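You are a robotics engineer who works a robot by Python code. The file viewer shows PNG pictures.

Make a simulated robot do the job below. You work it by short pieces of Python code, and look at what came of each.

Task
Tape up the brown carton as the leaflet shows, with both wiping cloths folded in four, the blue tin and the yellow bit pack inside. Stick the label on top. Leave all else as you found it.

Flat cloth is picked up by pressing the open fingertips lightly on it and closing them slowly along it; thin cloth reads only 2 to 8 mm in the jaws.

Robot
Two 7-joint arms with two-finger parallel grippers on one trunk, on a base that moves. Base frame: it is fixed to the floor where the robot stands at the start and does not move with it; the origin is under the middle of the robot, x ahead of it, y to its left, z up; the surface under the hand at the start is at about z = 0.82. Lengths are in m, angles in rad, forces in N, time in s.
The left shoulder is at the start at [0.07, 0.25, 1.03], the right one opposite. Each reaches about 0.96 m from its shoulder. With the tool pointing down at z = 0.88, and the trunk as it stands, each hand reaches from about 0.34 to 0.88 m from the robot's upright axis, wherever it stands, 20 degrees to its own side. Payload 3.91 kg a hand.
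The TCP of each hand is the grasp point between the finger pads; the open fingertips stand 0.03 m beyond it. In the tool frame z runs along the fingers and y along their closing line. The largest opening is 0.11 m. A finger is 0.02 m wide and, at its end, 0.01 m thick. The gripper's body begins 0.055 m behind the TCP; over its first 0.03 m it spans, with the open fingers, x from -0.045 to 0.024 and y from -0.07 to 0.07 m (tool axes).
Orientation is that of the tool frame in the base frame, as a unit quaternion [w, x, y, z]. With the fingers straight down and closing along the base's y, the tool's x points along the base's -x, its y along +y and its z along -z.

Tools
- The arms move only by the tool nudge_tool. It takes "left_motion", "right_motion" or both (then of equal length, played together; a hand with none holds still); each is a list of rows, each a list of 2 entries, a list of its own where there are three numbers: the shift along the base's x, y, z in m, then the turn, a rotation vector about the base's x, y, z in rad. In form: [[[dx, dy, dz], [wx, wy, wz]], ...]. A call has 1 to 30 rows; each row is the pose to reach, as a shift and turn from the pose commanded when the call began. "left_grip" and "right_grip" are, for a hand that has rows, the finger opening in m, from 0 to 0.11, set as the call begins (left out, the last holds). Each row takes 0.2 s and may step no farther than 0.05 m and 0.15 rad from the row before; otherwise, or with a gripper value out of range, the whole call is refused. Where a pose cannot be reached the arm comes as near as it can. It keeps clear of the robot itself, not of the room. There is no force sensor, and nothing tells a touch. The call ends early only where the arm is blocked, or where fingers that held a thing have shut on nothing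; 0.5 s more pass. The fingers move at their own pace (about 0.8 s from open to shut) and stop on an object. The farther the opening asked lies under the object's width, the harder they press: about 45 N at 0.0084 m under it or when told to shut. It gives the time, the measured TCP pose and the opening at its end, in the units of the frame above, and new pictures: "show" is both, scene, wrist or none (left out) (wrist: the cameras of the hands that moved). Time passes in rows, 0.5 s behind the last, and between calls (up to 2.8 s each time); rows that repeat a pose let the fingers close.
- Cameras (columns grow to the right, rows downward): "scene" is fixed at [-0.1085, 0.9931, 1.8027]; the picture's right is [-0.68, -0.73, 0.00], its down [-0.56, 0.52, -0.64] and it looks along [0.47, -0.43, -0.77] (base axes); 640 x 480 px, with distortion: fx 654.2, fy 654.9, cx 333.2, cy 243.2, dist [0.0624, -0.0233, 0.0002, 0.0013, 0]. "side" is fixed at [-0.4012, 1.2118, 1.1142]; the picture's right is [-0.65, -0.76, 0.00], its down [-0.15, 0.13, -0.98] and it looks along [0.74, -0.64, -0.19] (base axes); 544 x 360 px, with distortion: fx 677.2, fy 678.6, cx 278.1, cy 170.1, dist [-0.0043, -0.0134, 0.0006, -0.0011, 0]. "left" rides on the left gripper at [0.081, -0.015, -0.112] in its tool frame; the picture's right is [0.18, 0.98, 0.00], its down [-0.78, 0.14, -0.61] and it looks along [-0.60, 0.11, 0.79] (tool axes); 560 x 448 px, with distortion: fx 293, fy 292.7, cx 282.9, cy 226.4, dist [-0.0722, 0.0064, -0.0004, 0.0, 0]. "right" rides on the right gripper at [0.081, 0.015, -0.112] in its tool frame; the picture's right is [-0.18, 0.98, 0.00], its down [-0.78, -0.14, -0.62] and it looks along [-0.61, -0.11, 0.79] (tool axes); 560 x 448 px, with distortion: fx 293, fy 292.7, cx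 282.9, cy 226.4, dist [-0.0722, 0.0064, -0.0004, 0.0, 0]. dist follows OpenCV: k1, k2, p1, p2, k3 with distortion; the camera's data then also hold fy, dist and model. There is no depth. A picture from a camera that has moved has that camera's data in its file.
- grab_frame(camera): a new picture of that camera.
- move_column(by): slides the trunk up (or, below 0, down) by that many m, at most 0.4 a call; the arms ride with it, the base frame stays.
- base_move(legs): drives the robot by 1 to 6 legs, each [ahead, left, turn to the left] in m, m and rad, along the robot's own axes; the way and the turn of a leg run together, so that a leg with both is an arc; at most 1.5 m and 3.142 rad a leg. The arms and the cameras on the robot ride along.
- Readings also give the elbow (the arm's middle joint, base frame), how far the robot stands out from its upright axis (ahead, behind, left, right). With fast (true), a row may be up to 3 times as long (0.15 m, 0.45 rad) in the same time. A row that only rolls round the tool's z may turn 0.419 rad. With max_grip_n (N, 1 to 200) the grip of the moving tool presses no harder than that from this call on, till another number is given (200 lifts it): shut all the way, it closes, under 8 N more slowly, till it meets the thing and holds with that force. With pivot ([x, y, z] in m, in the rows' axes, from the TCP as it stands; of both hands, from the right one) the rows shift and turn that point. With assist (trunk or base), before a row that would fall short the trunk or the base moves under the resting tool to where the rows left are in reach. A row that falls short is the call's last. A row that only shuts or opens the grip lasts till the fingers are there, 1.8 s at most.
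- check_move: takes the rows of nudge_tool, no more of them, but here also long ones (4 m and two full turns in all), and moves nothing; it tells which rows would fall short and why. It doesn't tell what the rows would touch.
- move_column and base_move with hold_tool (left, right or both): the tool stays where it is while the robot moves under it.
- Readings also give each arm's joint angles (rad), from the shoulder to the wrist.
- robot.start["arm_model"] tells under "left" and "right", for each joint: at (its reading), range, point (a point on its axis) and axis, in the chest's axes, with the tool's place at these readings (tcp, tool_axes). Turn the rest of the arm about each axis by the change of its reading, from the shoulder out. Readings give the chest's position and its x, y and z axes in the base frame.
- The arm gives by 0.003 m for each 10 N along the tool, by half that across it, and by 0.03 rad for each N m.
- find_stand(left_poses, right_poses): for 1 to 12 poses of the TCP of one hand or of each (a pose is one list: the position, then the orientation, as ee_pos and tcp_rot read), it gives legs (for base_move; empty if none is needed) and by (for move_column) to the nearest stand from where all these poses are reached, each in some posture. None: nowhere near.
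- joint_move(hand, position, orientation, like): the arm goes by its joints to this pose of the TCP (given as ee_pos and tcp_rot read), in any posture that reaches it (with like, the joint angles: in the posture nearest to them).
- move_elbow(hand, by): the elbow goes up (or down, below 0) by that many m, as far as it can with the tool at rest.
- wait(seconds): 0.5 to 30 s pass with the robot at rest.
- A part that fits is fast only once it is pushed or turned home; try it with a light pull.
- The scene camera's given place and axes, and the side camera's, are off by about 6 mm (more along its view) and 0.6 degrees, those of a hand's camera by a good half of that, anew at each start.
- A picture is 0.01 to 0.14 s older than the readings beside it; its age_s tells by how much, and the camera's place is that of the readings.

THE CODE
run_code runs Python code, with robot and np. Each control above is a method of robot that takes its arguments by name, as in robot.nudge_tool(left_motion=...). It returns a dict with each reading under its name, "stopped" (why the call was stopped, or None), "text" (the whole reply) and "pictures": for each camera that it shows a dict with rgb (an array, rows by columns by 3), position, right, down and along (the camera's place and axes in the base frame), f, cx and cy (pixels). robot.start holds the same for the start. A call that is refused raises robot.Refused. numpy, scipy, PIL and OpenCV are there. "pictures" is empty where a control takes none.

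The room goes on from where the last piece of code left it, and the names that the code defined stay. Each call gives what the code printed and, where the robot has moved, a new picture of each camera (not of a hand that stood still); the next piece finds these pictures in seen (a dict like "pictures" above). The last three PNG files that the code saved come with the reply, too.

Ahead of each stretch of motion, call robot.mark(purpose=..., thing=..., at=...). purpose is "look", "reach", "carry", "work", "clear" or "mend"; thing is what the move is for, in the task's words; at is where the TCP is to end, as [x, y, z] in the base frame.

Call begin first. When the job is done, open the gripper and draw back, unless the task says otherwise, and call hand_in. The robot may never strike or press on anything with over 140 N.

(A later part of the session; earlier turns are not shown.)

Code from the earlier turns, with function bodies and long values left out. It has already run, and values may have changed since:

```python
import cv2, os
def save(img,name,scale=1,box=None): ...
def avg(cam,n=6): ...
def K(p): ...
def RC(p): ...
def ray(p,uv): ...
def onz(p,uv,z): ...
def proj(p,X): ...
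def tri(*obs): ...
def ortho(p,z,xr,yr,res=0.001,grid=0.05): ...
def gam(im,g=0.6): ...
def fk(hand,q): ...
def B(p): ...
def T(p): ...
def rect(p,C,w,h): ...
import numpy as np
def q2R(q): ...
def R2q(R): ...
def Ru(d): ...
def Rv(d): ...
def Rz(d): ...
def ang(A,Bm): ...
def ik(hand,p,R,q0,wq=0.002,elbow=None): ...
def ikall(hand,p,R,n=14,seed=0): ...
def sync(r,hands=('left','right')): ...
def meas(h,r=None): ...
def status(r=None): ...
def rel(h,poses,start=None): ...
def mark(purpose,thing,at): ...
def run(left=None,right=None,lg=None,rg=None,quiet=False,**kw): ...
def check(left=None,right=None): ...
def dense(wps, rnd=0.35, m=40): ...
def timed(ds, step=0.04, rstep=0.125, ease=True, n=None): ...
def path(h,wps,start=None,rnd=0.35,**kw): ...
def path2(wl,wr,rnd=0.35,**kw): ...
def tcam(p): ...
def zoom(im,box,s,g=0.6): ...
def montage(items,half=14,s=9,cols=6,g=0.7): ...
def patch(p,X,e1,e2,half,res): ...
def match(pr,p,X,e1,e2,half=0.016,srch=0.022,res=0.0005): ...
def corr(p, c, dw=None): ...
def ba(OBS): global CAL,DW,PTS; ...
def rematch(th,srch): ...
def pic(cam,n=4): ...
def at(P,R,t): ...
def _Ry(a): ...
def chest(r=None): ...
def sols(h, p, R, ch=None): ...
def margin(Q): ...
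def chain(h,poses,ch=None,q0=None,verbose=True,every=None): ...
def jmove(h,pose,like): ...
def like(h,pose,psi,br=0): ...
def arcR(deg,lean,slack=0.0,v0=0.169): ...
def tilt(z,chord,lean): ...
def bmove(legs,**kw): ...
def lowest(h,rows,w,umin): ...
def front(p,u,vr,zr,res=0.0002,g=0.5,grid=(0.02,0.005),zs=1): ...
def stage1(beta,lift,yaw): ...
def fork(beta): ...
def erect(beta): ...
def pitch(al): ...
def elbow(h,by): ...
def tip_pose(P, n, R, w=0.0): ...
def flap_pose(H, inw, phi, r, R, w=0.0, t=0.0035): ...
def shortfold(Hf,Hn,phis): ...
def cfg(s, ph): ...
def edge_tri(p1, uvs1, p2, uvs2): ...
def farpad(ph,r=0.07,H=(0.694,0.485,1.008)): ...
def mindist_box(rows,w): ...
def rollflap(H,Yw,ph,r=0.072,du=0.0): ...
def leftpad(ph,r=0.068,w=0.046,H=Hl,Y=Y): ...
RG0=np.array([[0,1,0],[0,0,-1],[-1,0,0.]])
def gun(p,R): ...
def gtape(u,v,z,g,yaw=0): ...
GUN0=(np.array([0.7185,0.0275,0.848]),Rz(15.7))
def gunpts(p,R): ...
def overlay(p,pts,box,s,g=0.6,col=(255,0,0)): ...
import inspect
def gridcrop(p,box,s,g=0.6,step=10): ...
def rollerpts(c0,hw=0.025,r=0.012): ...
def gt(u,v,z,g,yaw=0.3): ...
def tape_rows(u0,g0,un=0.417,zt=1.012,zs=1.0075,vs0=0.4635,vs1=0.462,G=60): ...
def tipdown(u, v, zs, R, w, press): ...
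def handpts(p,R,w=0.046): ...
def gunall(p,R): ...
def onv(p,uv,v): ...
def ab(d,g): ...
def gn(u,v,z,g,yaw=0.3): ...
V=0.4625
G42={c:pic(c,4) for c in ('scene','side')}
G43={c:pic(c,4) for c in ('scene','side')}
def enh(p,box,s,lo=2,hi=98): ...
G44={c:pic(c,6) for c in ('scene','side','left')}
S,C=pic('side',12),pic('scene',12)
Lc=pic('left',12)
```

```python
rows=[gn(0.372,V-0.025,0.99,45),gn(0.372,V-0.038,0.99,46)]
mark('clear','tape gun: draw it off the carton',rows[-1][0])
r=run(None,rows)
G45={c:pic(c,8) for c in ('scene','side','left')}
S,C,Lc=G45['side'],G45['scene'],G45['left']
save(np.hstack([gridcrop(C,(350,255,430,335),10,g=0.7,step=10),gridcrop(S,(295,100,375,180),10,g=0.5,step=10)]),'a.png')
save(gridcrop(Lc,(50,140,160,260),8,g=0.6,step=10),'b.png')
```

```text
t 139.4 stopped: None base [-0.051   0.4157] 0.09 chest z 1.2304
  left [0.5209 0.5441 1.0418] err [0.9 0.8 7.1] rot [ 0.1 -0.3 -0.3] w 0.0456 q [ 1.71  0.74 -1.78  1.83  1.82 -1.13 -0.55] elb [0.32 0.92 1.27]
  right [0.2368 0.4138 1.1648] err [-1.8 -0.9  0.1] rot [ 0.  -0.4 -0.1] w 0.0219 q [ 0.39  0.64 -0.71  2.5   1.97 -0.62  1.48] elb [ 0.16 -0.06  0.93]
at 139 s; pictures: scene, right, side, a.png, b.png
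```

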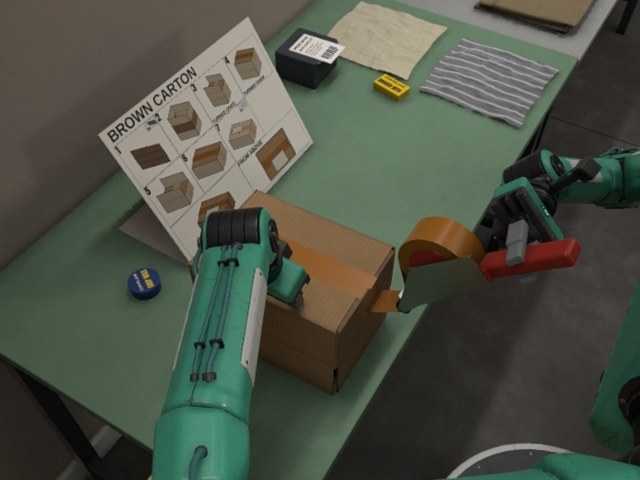

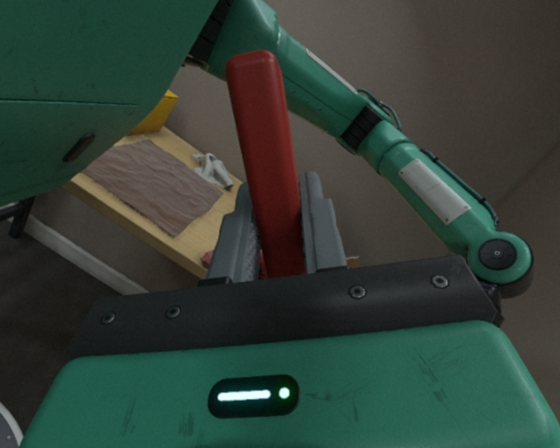

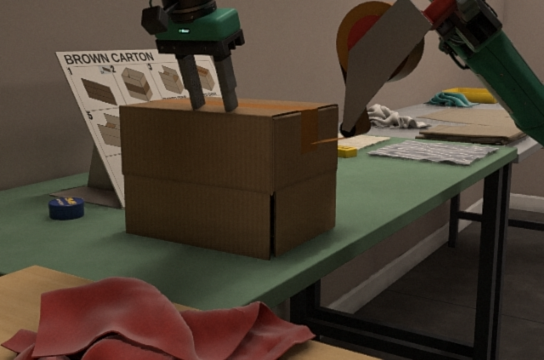

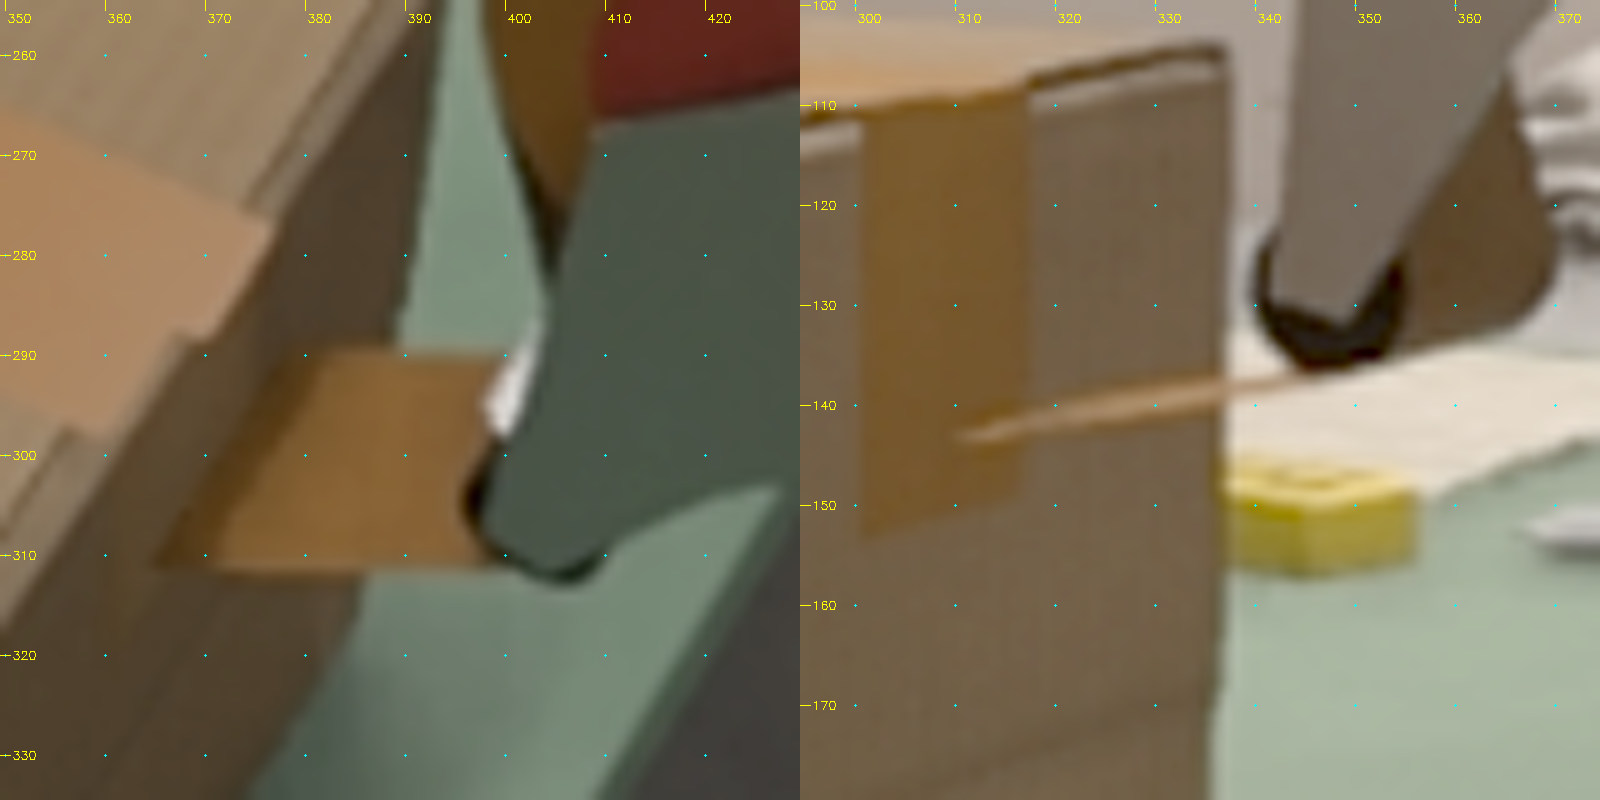

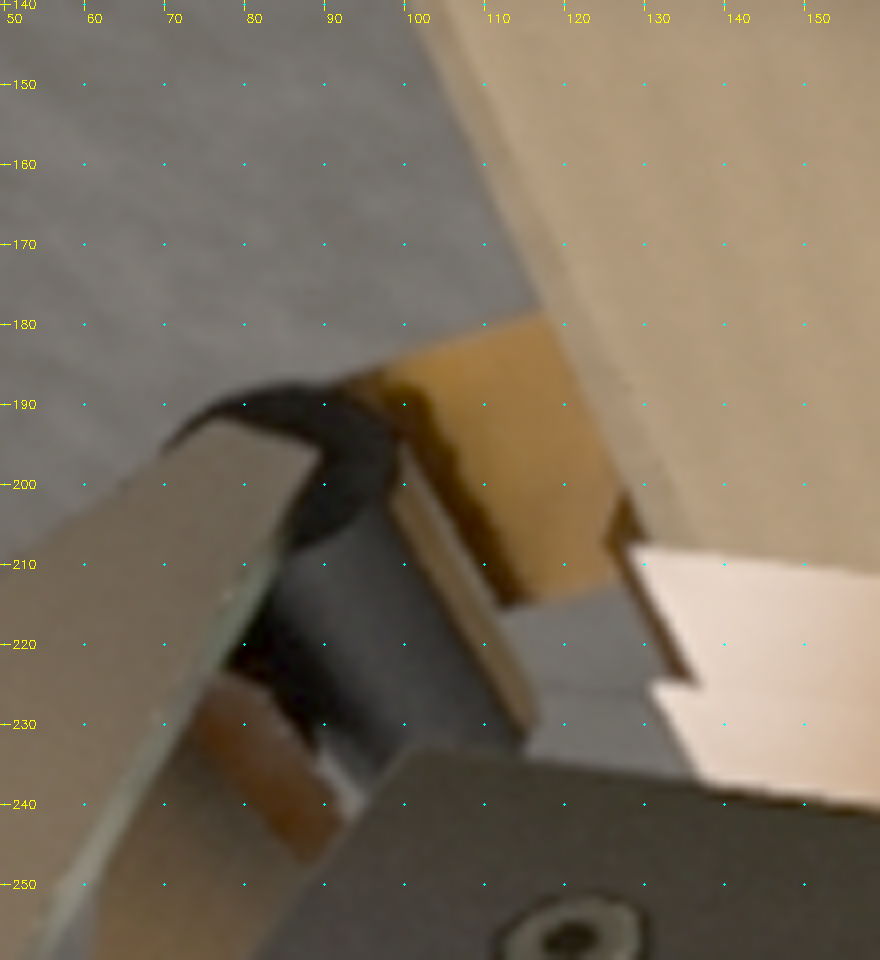

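```python
def gunfeat(o,g,roll=(-0.106,0.058,0.053),blade=(-0.011,0.0245)):
    Rg=Rv(-g)@RG0;P=[]
    for t in np.arange(0,6.28,0.12):
        for c in(-0.024,0.024): P.append([roll[0]+roll[2]*np.cos(t),roll[1]+roll[2]*np.sin(t),c])
    for t in np.arange(0,6.28,0.4): P.append([0.012*np.cos(t),0.012*np.sin(t),-0.025])
    P+=[[blade[0],blade[1],c] for c in(-0.025,0,0.025)]
    return o+np.array(P)@Rg.T
X43=tri((G43['side'],(317.2,161.3)),(G43['scene'],(375,331.5)));print(X43)
X42=tri((G42['side'],(309.5,164.5)),(G42['scene'],(368.3,331.3)));print(X42)
X45=tri((G45['side'],(347.7,128.5)),(G45['scene'],(403,306)));print(X45)
d=np.array([0,0.025,0])
ims=[overlay(G['side'],gunfeat(X[0]-d,g),(270,0,430,180),4,g=0.5) for G,X,g in[(G42,X42,57),(G43,X43,30),(G45,X45,46.4)]]
save(np.hstack(ims),'a.png')
ims=[overlay(G['scene'],gunfeat(X[0]-d,g),(335,200,495,350),4,g=0.6) for G,X,g in[(G42,X42,57),(G43,X43,30),(G45,X45,46.4)]]
save(np.hstack(ims),'b.png')
```

```text
(array([0.3947, 0.4822, 0.9449]), [0.0004, 0.0004])
(array([0.4052, 0.4844, 0.9398]), [0.0006, 0.0006])
(array([0.3689, 0.4452, 0.9871]), [0.0002, 0.0002])
at 139 s; pictures: a.png, b.png
```

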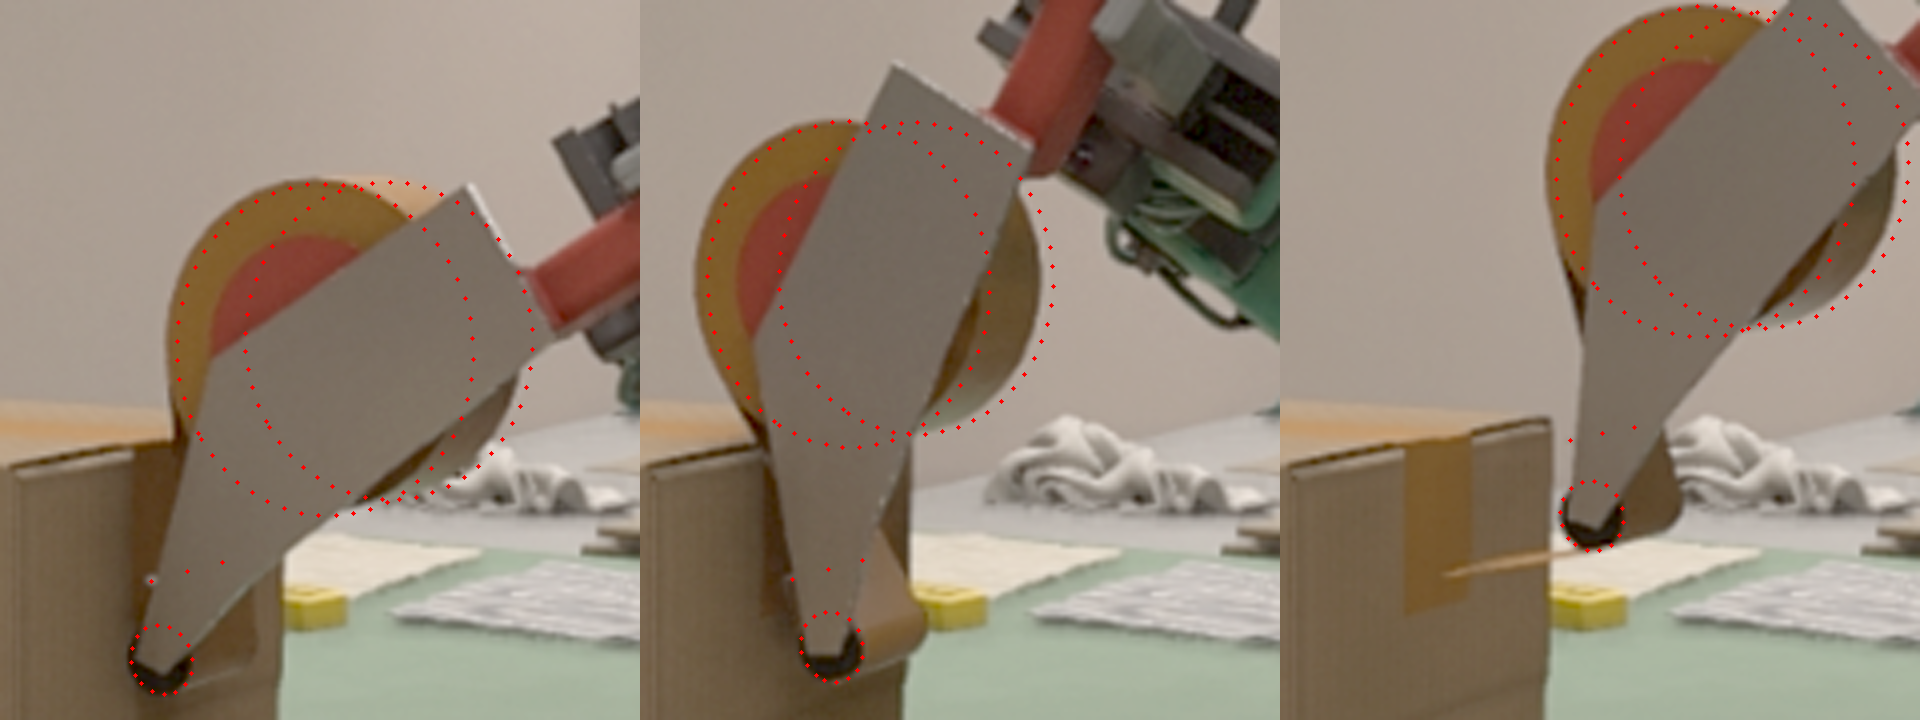

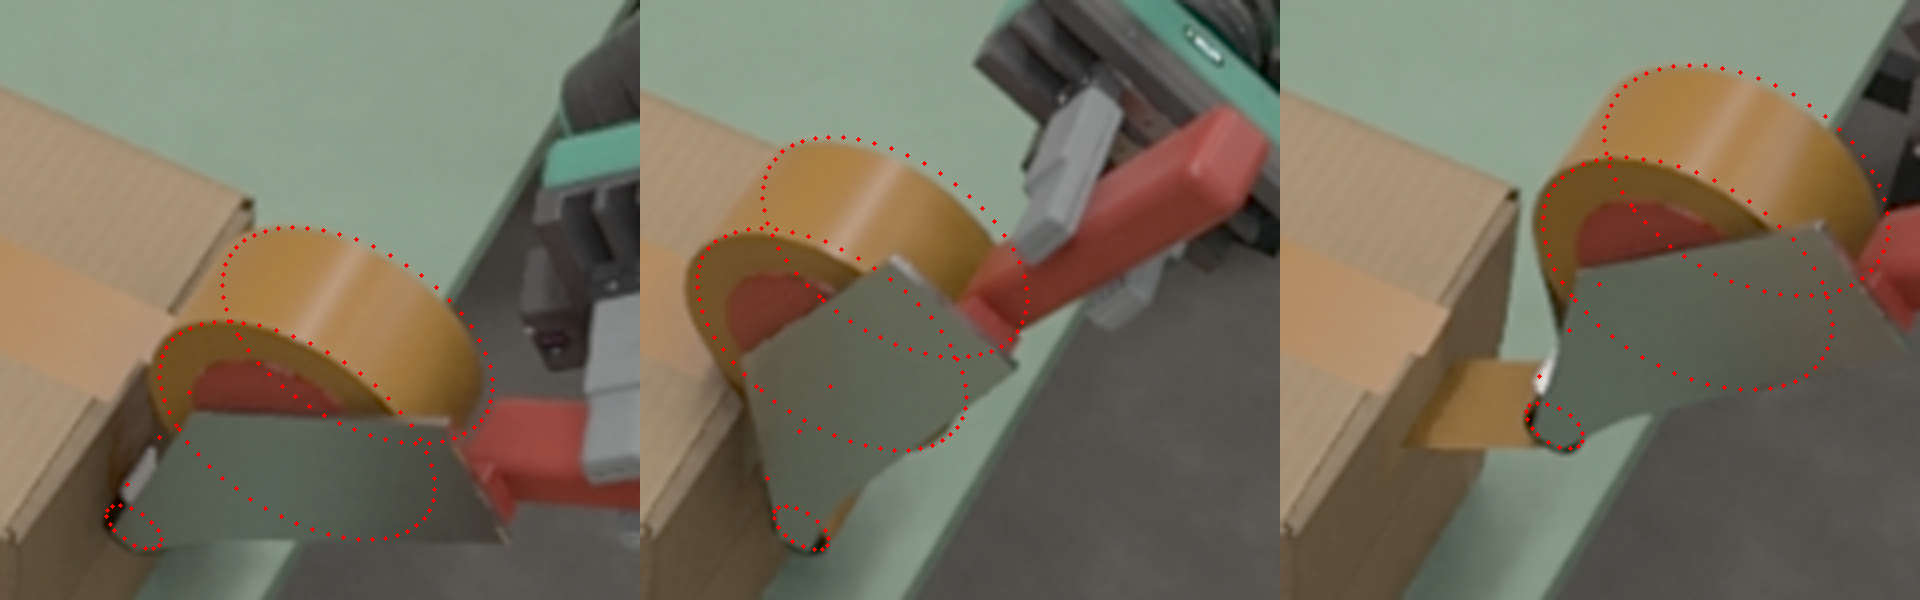

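```python
for G,X,g,uvs in [(G43,X43,30,[(310.6,162.5),(298.8,85.5),(333.5,16),(367.5,37),(319.3,163)]),(G42,X42,57,[(303,164.5),(322.8,89.5),(386.5,46),(406,82)])]:
    for dv in (0.003,0.005):
        print(g,dv,[np.round(ab(onv(G['side'],uv,X[0][1]+dv)-X[0],np.radians(g)),4) for uv in uvs])
print('blade',[np.round(ab(onv(G42['side'],(306.5,144.3),X42[0][1]+dv)-X42[0],np.radians(57)),4) for dv in(-0.002,0,0.002)])
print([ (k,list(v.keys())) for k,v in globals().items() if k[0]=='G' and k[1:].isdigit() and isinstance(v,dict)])
```

```text
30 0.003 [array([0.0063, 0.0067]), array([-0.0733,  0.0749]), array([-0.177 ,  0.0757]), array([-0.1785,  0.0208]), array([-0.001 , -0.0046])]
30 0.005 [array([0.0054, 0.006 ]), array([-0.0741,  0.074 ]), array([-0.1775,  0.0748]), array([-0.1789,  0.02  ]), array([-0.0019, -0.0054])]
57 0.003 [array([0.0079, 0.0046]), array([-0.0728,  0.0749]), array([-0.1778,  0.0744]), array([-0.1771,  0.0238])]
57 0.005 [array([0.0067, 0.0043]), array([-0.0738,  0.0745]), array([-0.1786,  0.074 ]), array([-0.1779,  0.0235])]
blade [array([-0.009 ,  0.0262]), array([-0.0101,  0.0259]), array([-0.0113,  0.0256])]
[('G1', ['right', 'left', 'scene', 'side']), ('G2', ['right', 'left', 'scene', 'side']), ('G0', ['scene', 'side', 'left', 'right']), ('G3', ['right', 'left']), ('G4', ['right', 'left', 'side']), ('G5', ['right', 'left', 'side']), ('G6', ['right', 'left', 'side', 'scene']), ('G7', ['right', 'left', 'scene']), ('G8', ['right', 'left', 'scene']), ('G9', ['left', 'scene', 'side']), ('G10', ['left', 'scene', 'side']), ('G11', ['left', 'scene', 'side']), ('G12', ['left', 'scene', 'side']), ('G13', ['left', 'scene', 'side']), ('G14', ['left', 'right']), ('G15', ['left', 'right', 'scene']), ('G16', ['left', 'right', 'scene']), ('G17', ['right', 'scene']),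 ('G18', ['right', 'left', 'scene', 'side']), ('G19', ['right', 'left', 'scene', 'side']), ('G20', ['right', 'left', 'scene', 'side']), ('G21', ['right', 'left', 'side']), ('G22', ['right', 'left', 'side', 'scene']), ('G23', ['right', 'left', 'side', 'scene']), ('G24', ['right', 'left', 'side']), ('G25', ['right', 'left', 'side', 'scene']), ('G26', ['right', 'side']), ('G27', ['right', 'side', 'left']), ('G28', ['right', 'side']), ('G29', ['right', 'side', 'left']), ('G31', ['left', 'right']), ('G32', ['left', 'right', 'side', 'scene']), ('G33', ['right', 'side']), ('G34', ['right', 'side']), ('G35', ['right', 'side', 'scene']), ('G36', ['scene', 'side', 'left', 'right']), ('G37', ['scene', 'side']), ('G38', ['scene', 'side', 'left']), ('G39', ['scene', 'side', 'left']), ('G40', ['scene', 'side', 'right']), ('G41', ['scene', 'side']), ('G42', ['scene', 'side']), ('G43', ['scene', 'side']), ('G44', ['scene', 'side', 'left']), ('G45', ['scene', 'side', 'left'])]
at 139 s; pictures: none, as the robot has not moved
```

```python
def g2(u,v,z,g,yaw=0.9): return gn(u+0.003,v+0.004,z+0.003,g,yaw)
rows=[g2(0.380,0.436,0.972,46),g2(0.390,0.449,0.952,45),g2(0.400,0.454,0.940,43),g2(0.4035,0.454,0.939,42)]
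mark('mend','tape gun: cut the free strip at the near wall',rows[-1][0])
r=run(None,rows)
G46={c:pic(c,10) for c in ('scene','side','left')}
S,C,Lc=G46['side'],G46['scene'],G46['left']
save(np.hstack([gridcrop(C,(345,275,405,345),12,g=0.5,step=10),gridcrop(S,(290,105,350,175),12,g=0.45,step=10)]),'a.png')
```

```text
t 140.6 stopped: None base [-0.051   0.4157] 0.09 chest z 1.2304
  left [0.5209 0.5441 1.0417] err [0.9 0.8 7. ] rot [-0.  -0.3 -0.3] w 0.0456 q [ 1.71  0.74 -1.78  1.83  1.82 -1.13 -0.55] elb [0.32 0.92 1.27]
  right [0.2842 0.4468 1.1252] err [-1.2 -0.2 -0.6] rot [ 0.  -0.3 -0.3] w 0.0219 q [ 0.39  0.53 -0.76  2.31  2.01 -0.68  1.38] elb [ 0.17 -0.02  0.91]
at 141 s; pictures: scene, right, side, a.png
```

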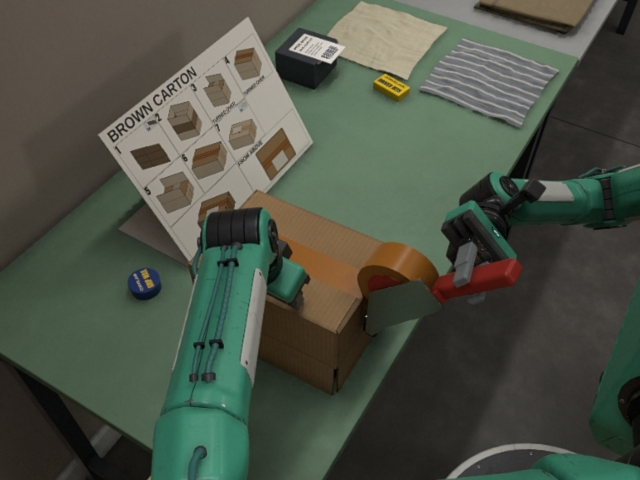

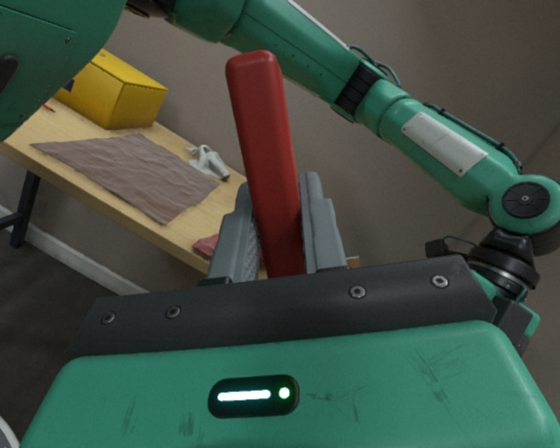

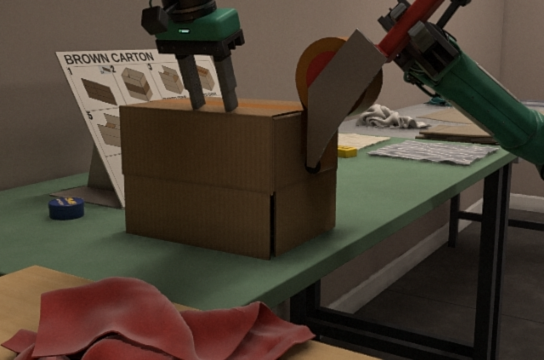

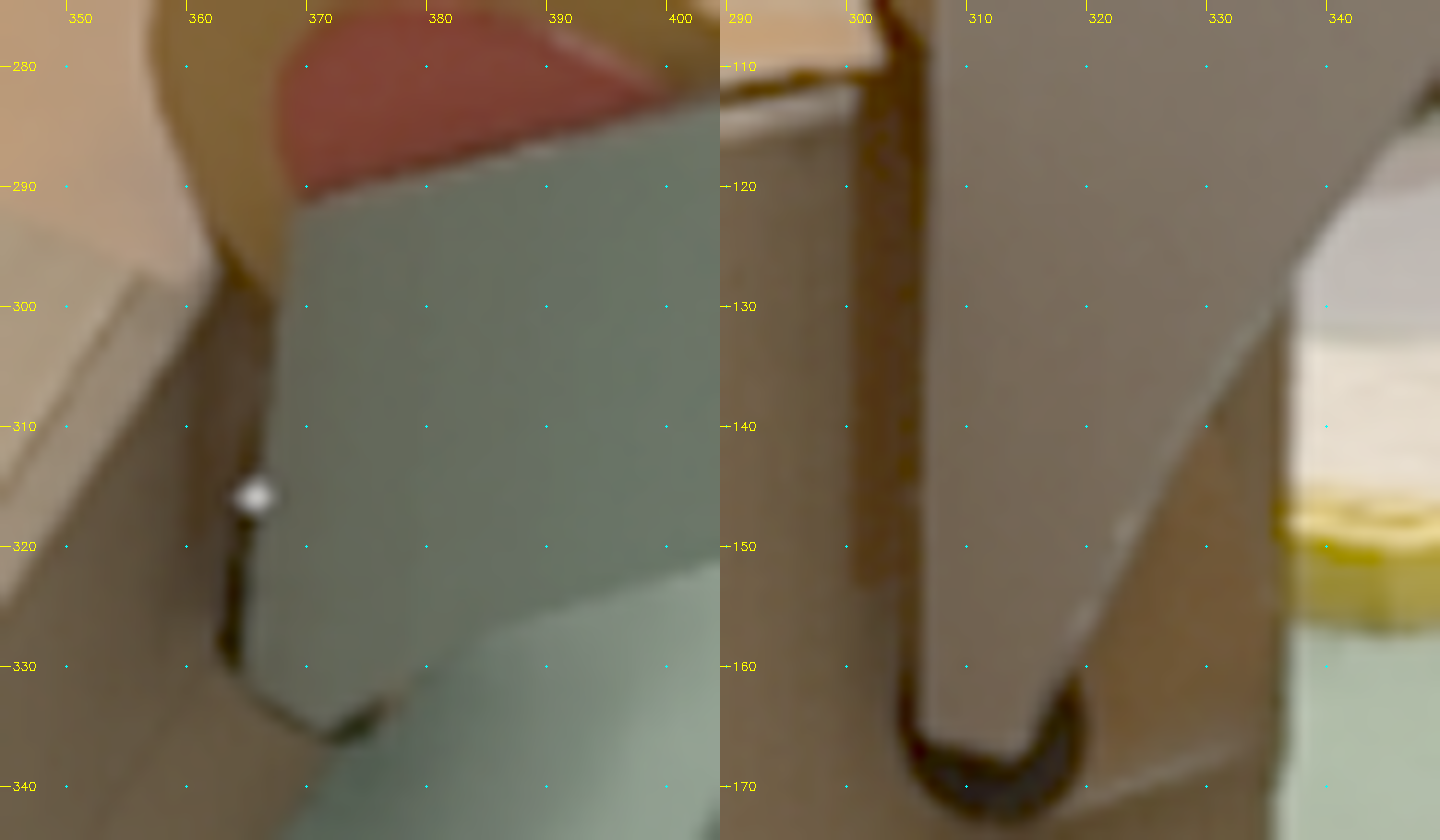

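```python
rows=[g2(0.409,0.454,0.938,40),g2(0.414,0.454,0.938,39),g2(0.414,0.454,0.937,39),g2(0.400,0.454,0.938,43),g2(0.388,0.454,0.945,46)]
mark('mend','tape gun: cut the free strip at the near wall',rows[-1][0])
r=run(None,rows)
G47={c:pic(c,10) for c in ('scene','side','left')}
S,C,Lc=G47['side'],G47['scene'],G47['left']
save(np.hstack([gridcrop(C,(345,275,405,345),12,g=0.5,step=10),gridcrop(S,(290,105,350,175),12,g=0.45,step=10)]),'a.png')
save(gridcrop(Lc,(50,120,160,240),8,g=0.6,step=10),'b.png')
```

```text
t 142.1 stopped: None base [-0.0508  0.4158] 0.09 chest z 1.2304
  left [0.521  0.5443 1.0417] err [1.  1.1 7. ] rot [ 0.1 -0.3 -0.3] w 0.0456 q [ 1.71  0.74 -1.78  1.83  1.82 -1.13 -0.55] elb [0.32 0.92 1.27]
  right [0.2563 0.4466 1.1221] err [-1.5 -0.1 -0.6] rot [-0.1 -0.5 -0.2] w 0.0219 q [ 0.36  0.55 -0.78  2.37  1.95 -0.67  1.35] elb [ 0.16 -0.03  0.91]
at 142 s; pictures: scene, right, side, a.png, b.png
```

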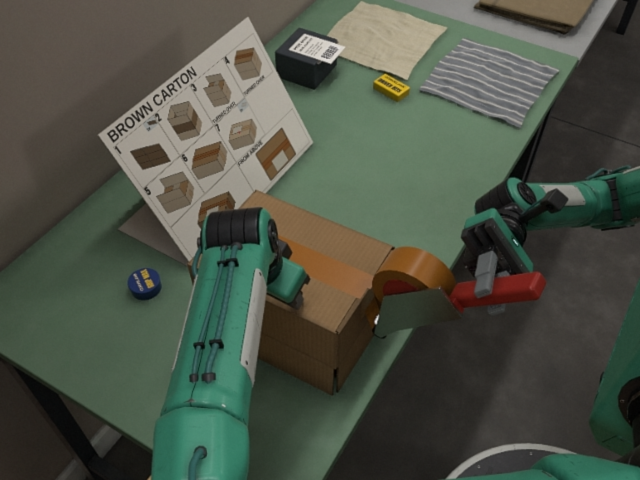

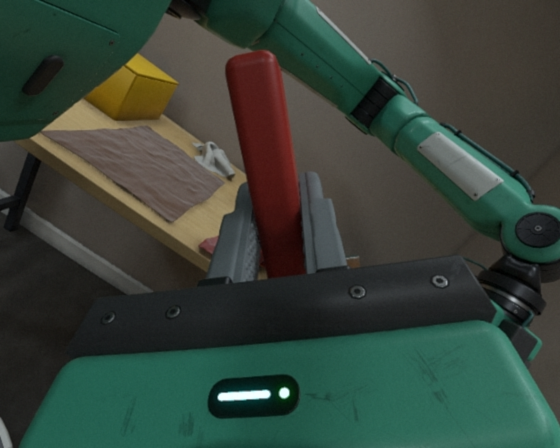

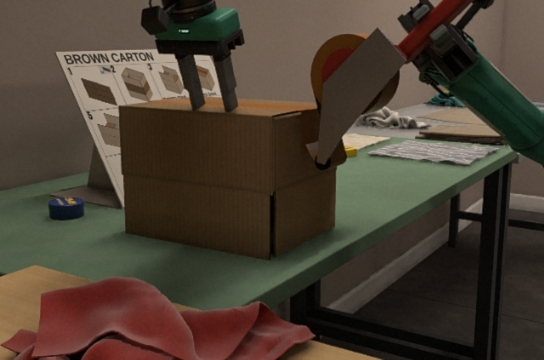

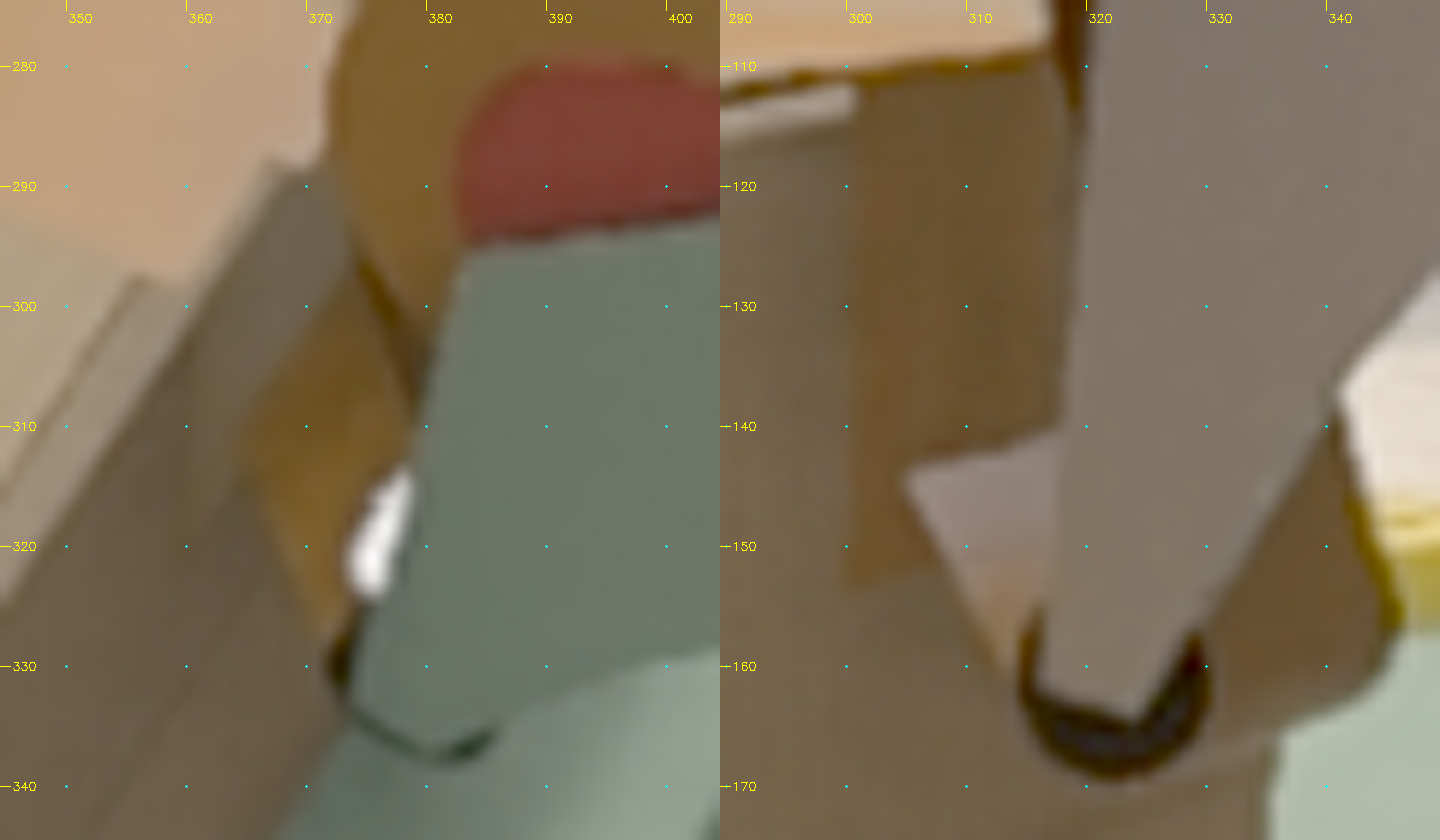

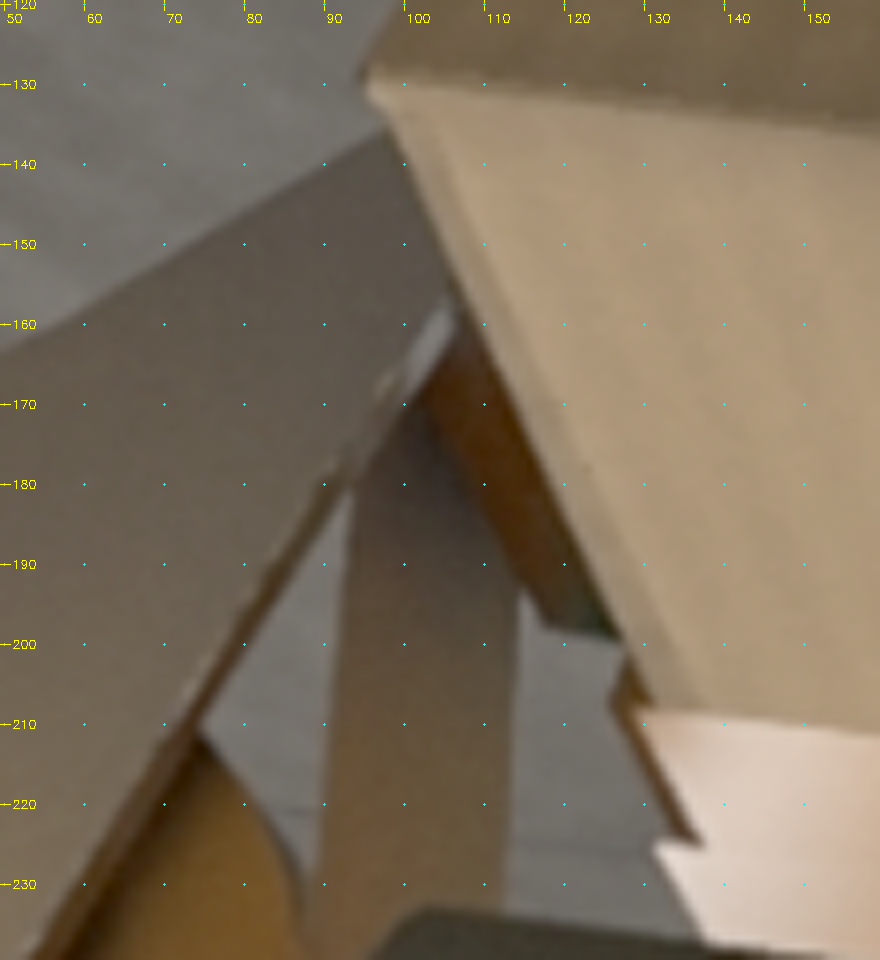

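```python
print(tri((S,(304.8,143.7)),(C,(364,311))))
print(tri((S,(322.2,161)),(C,(379.5,331))))
for k in ['G1','G2','G3','G4','G31','G33','G34']:
    G=globals()[k]
    for c in ('right','left'):
        if c in G:
            uv=proj(G[c],[GUN0[0]])[0];d=np.array(GUN0[0])-G[c]['position']
            print(k,c,uv.round(),np.linalg.norm(d).round(3),(RC(G[c])@d)[2].round(2))
```

```text
(array([0.4214, 0.4703, 0.9651]), [0.0002, 0.0002])
(array([0.3892, 0.478 , 0.9452]), [0.0004, 0.0004])
G1 right [251. 257.] 0.455 0.45
G1 left [-22. 286.] 0.66 0.43
G2 right [121. 256.] 0.839 0.73
G2 left [-85. 232.] 1.092 0.63
G3 right [142. 340.] 0.385 0.33
G3 left [320. 414.] 0.741 0.61
G4 right [138. 426.] 0.336 0.25
G4 left [324. 468.] 0.715 0.54
G31 right [ -475. -8758.] 0.542 0.09
G31 left [-43. 198.] 0.619 0.39
G33 right [292. 486.] 0.293 0.21
G34 right [295. 411.] 0.344 0.29
at 142 s; pictures: none, as the robot has not moved
```

```python
ims=[]
for k in ['G1','G3','G4','G34']:
    p=globals()[k]['right']
    im=ortho(p,0.872,(0.55,0.75),(-0.03,0.13),0.0004,grid=0)
    ims.append(gam(im,0.7))
save(np.hstack(ims),'a.png')
ims=[]
for k in ['G1','G3','G34']:
    p=globals()[k]['right'];u,v=proj(p,[GUN0[0]])[0].astype(int)
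    x0=max(0,min(u-60,440));y0=max(0,min(v-60,328))
    ims.append(cv2.resize(gam(p['rgb'],0.6)[y0:y0+120,x0:x0+120],None,fx=5,fy=5,interpolation=cv2.INTER_CUBIC))
save(np.hstack(ims),'b.png')
save(gam(G44['left']['rgb'],0.55),'c.png',5,(0,150,160,330))
```

```text
at 142 s; pictures: a.png, b.png, c.png
```

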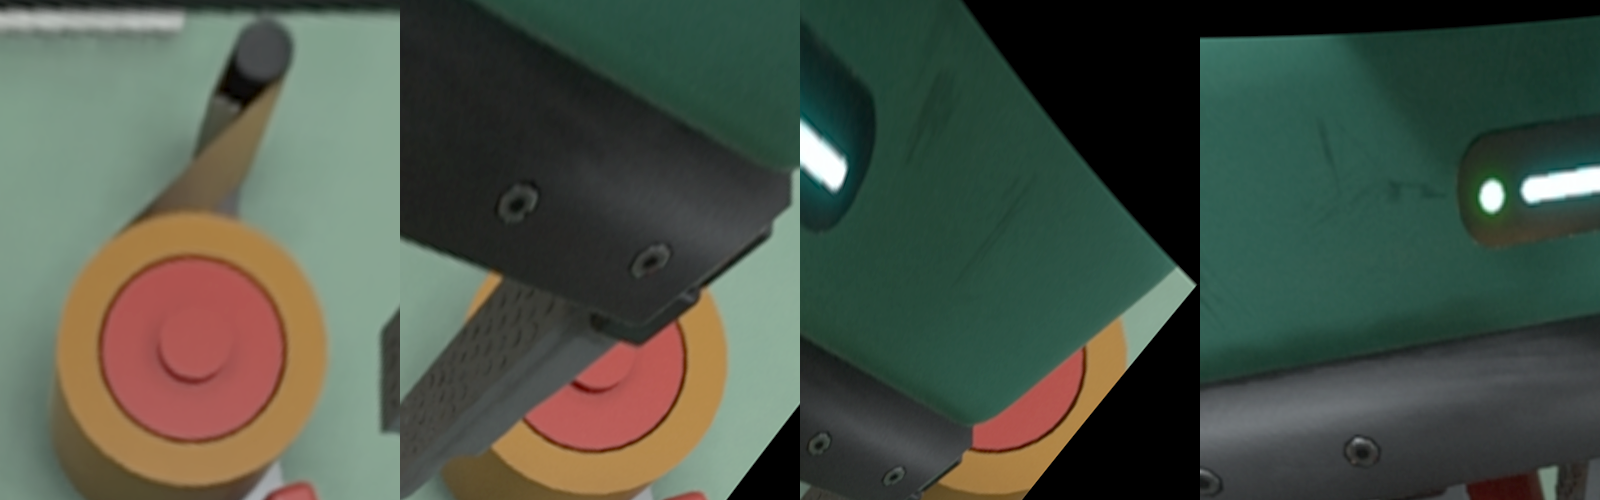

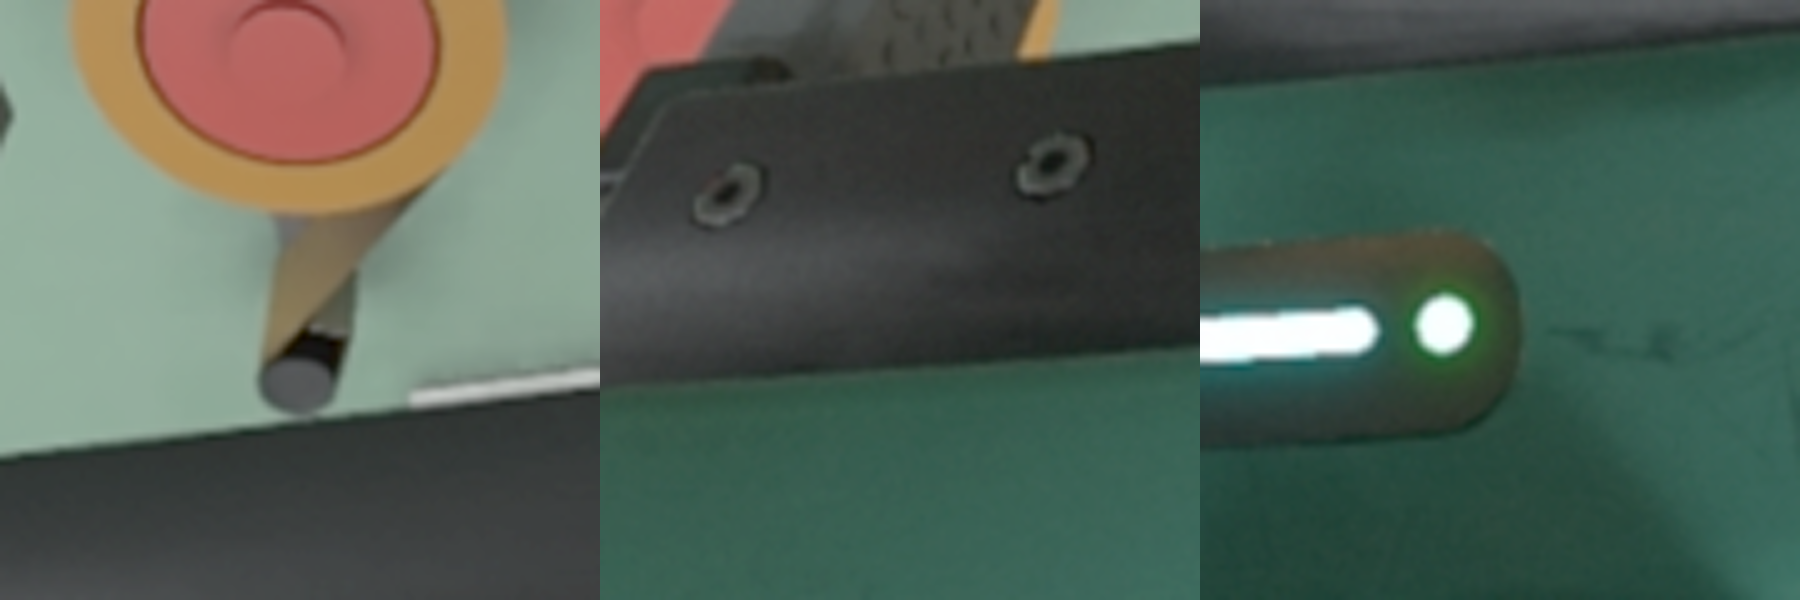

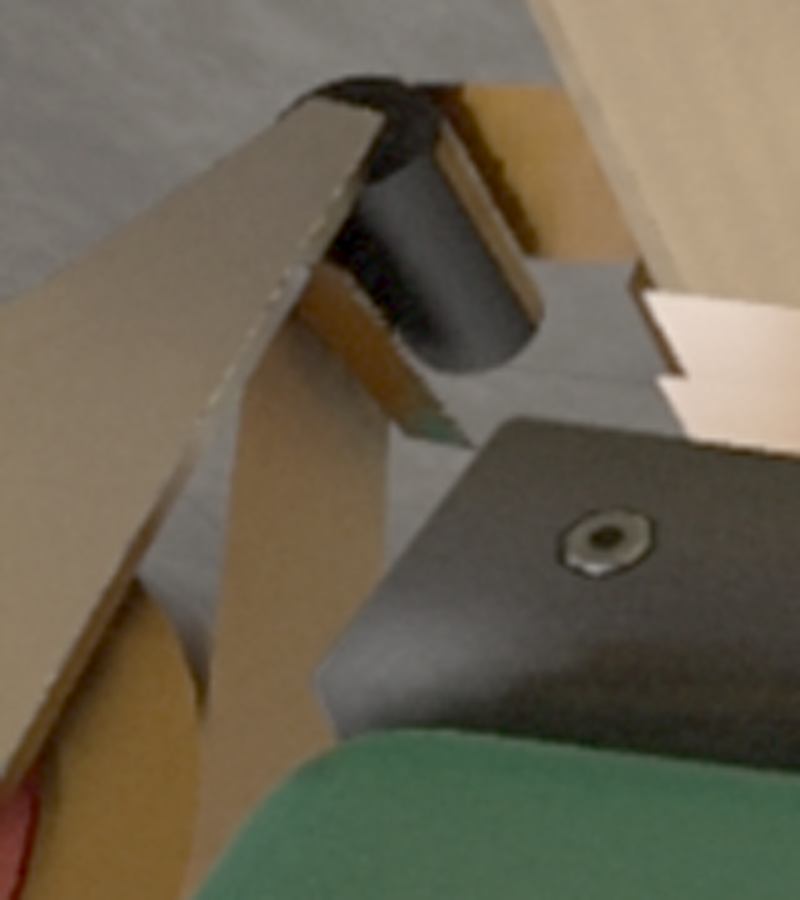

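```python
V=0.456
rows=[g2(0.398,V,0.968,52),g2(0.408,V,0.984,56),g2(0.413,V,0.986,56),g2(0.413,V,0.974,56),g2(0.413,V,0.962,55),
      g2(0.413,V,0.962,49),g2(0.414,V,0.962,43),g2(0.416,V,0.962,39),g2(0.417,V,0.962,36)]
mark('mend','tape gun: cut the tape with its blade',rows[-1][0])
r=run(None,rows)
G48={c:pic(c,10) for c in ('scene','side','left')}
S,C,Lc=G48['side'],G48['scene'],G48['left']
save(np.hstack([gridcrop(C,(345,275,405,345),12,g=0.5,step=10),gridcrop(S,(285,100,345,170),12,g=0.45,step=10)]),'a.png')
save(gridcrop(Lc,(50,120,160,240),8,g=0.6,step=10),'b.png')
```

```text
t 144.2 stopped: None base [-0.0511  0.4157] 0.09 chest z 1.2307
  left [0.5209 0.5443 1.0418] err [0.9 1.  7.1] rot [ 0.1 -0.3 -0.3] w 0.0453 q [ 1.71  0.74 -1.78  1.83  1.82 -1.13 -0.55] elb [0.32 0.92 1.27]
  right [0.3149 0.4493 1.1612] err [-3.6  0.   0.4] rot [-0.1  1.5  0.1] w 0.0219 q [ 0.51  0.51 -0.75  2.27  2.05 -0.64  1.59] elb [ 0.21 -0.02  0.93]
at 144 s; pictures: scene, right, side, a.png, b.png
```

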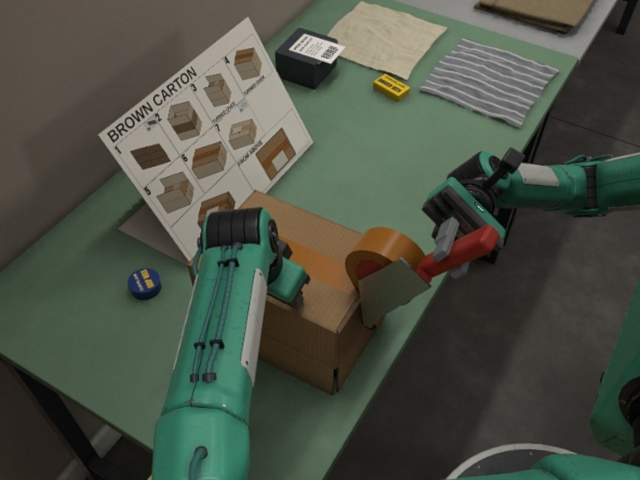

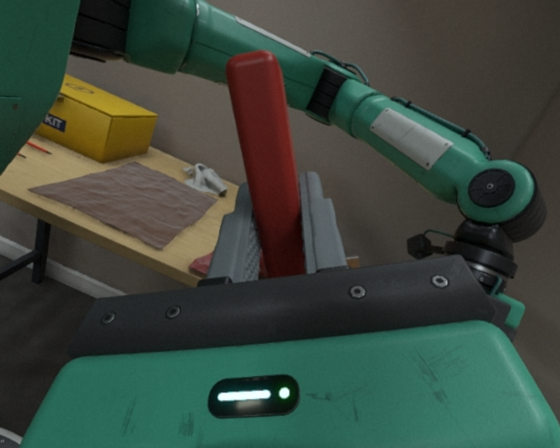

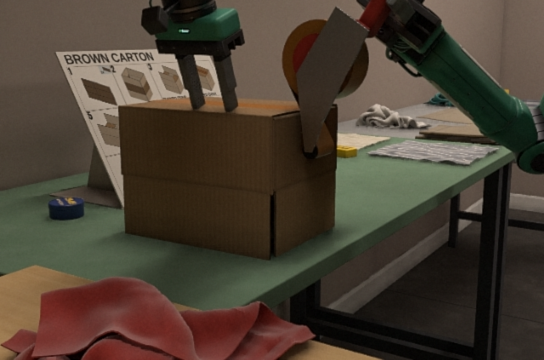

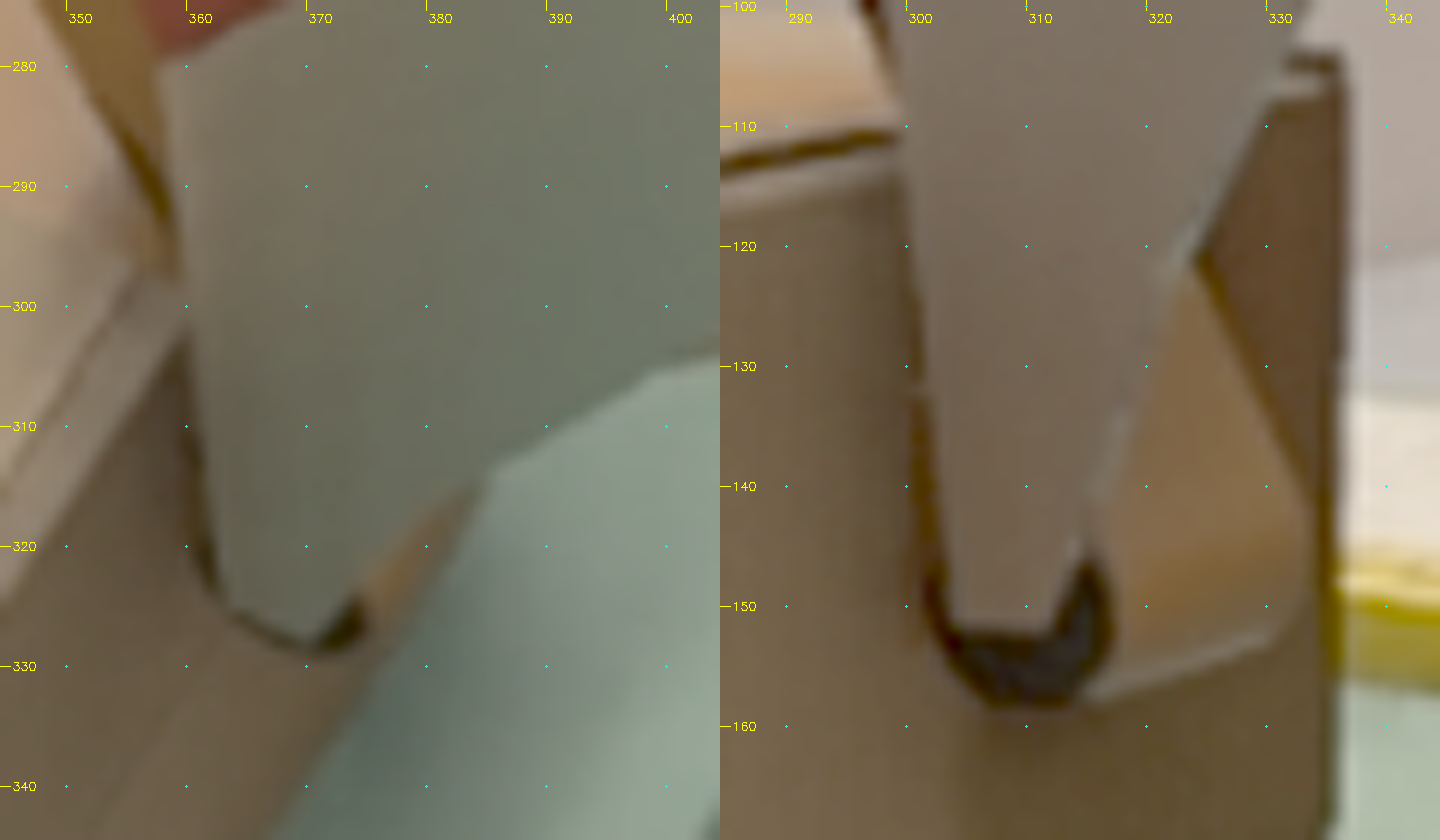

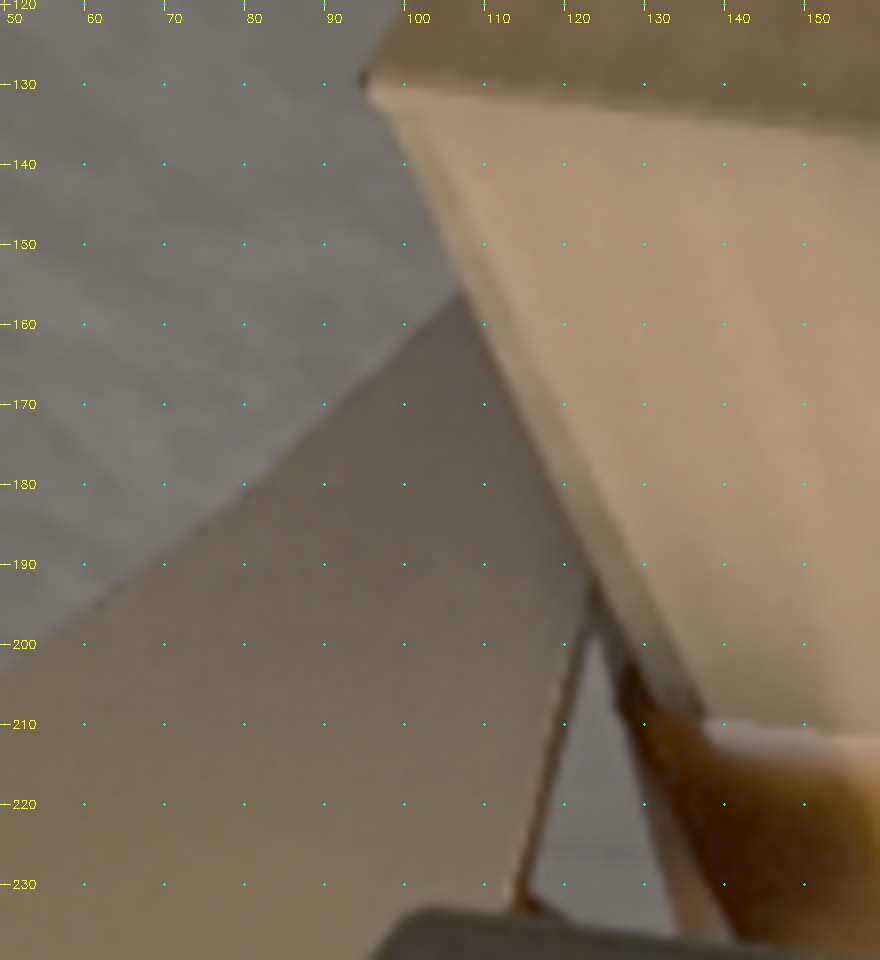

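```python
rows=[g2(0.416,V,0.955,36),g2(0.408,V,0.952,36),g2(0.397,V,0.953,38),g2(0.387,V,0.957,41)]
mark('mend','tape gun: cut the tape with its blade',rows[-1][0])
r=run(None,rows)
G49={c:pic(c,10) for c in ('scene','side','left')}
S,C,Lc=G49['side'],G49['scene'],G49['left']
save(np.hstack([gridcrop(C,(345,275,405,345),12,g=0.5,step=10),gridcrop(S,(285,100,345,170),12,g=0.45,step=10)]),'a.png')
```

```text
t 145.5 stopped: None base [-0.0508  0.4158] 0.09 chest z 1.2313
  left [0.5209 0.5444 1.0417] err [0.9 1.1 7. ] rot [ 0.1 -0.3 -0.3] w 0.0456 q [ 1.71  0.74 -1.78  1.83  1.82 -1.13 -0.55] elb [0.32 0.92 1.27]
  right [0.2712 0.4488 1.1451] err [-0.9 -0.2 -0.8] rot [-0.1 -0.2  0.1] w 0.0219 q [ 0.44  0.55 -0.79  2.36  1.98 -0.62  1.48] elb [ 0.18 -0.03  0.92]
at 145 s; pictures: scene, right, side, a.png
```

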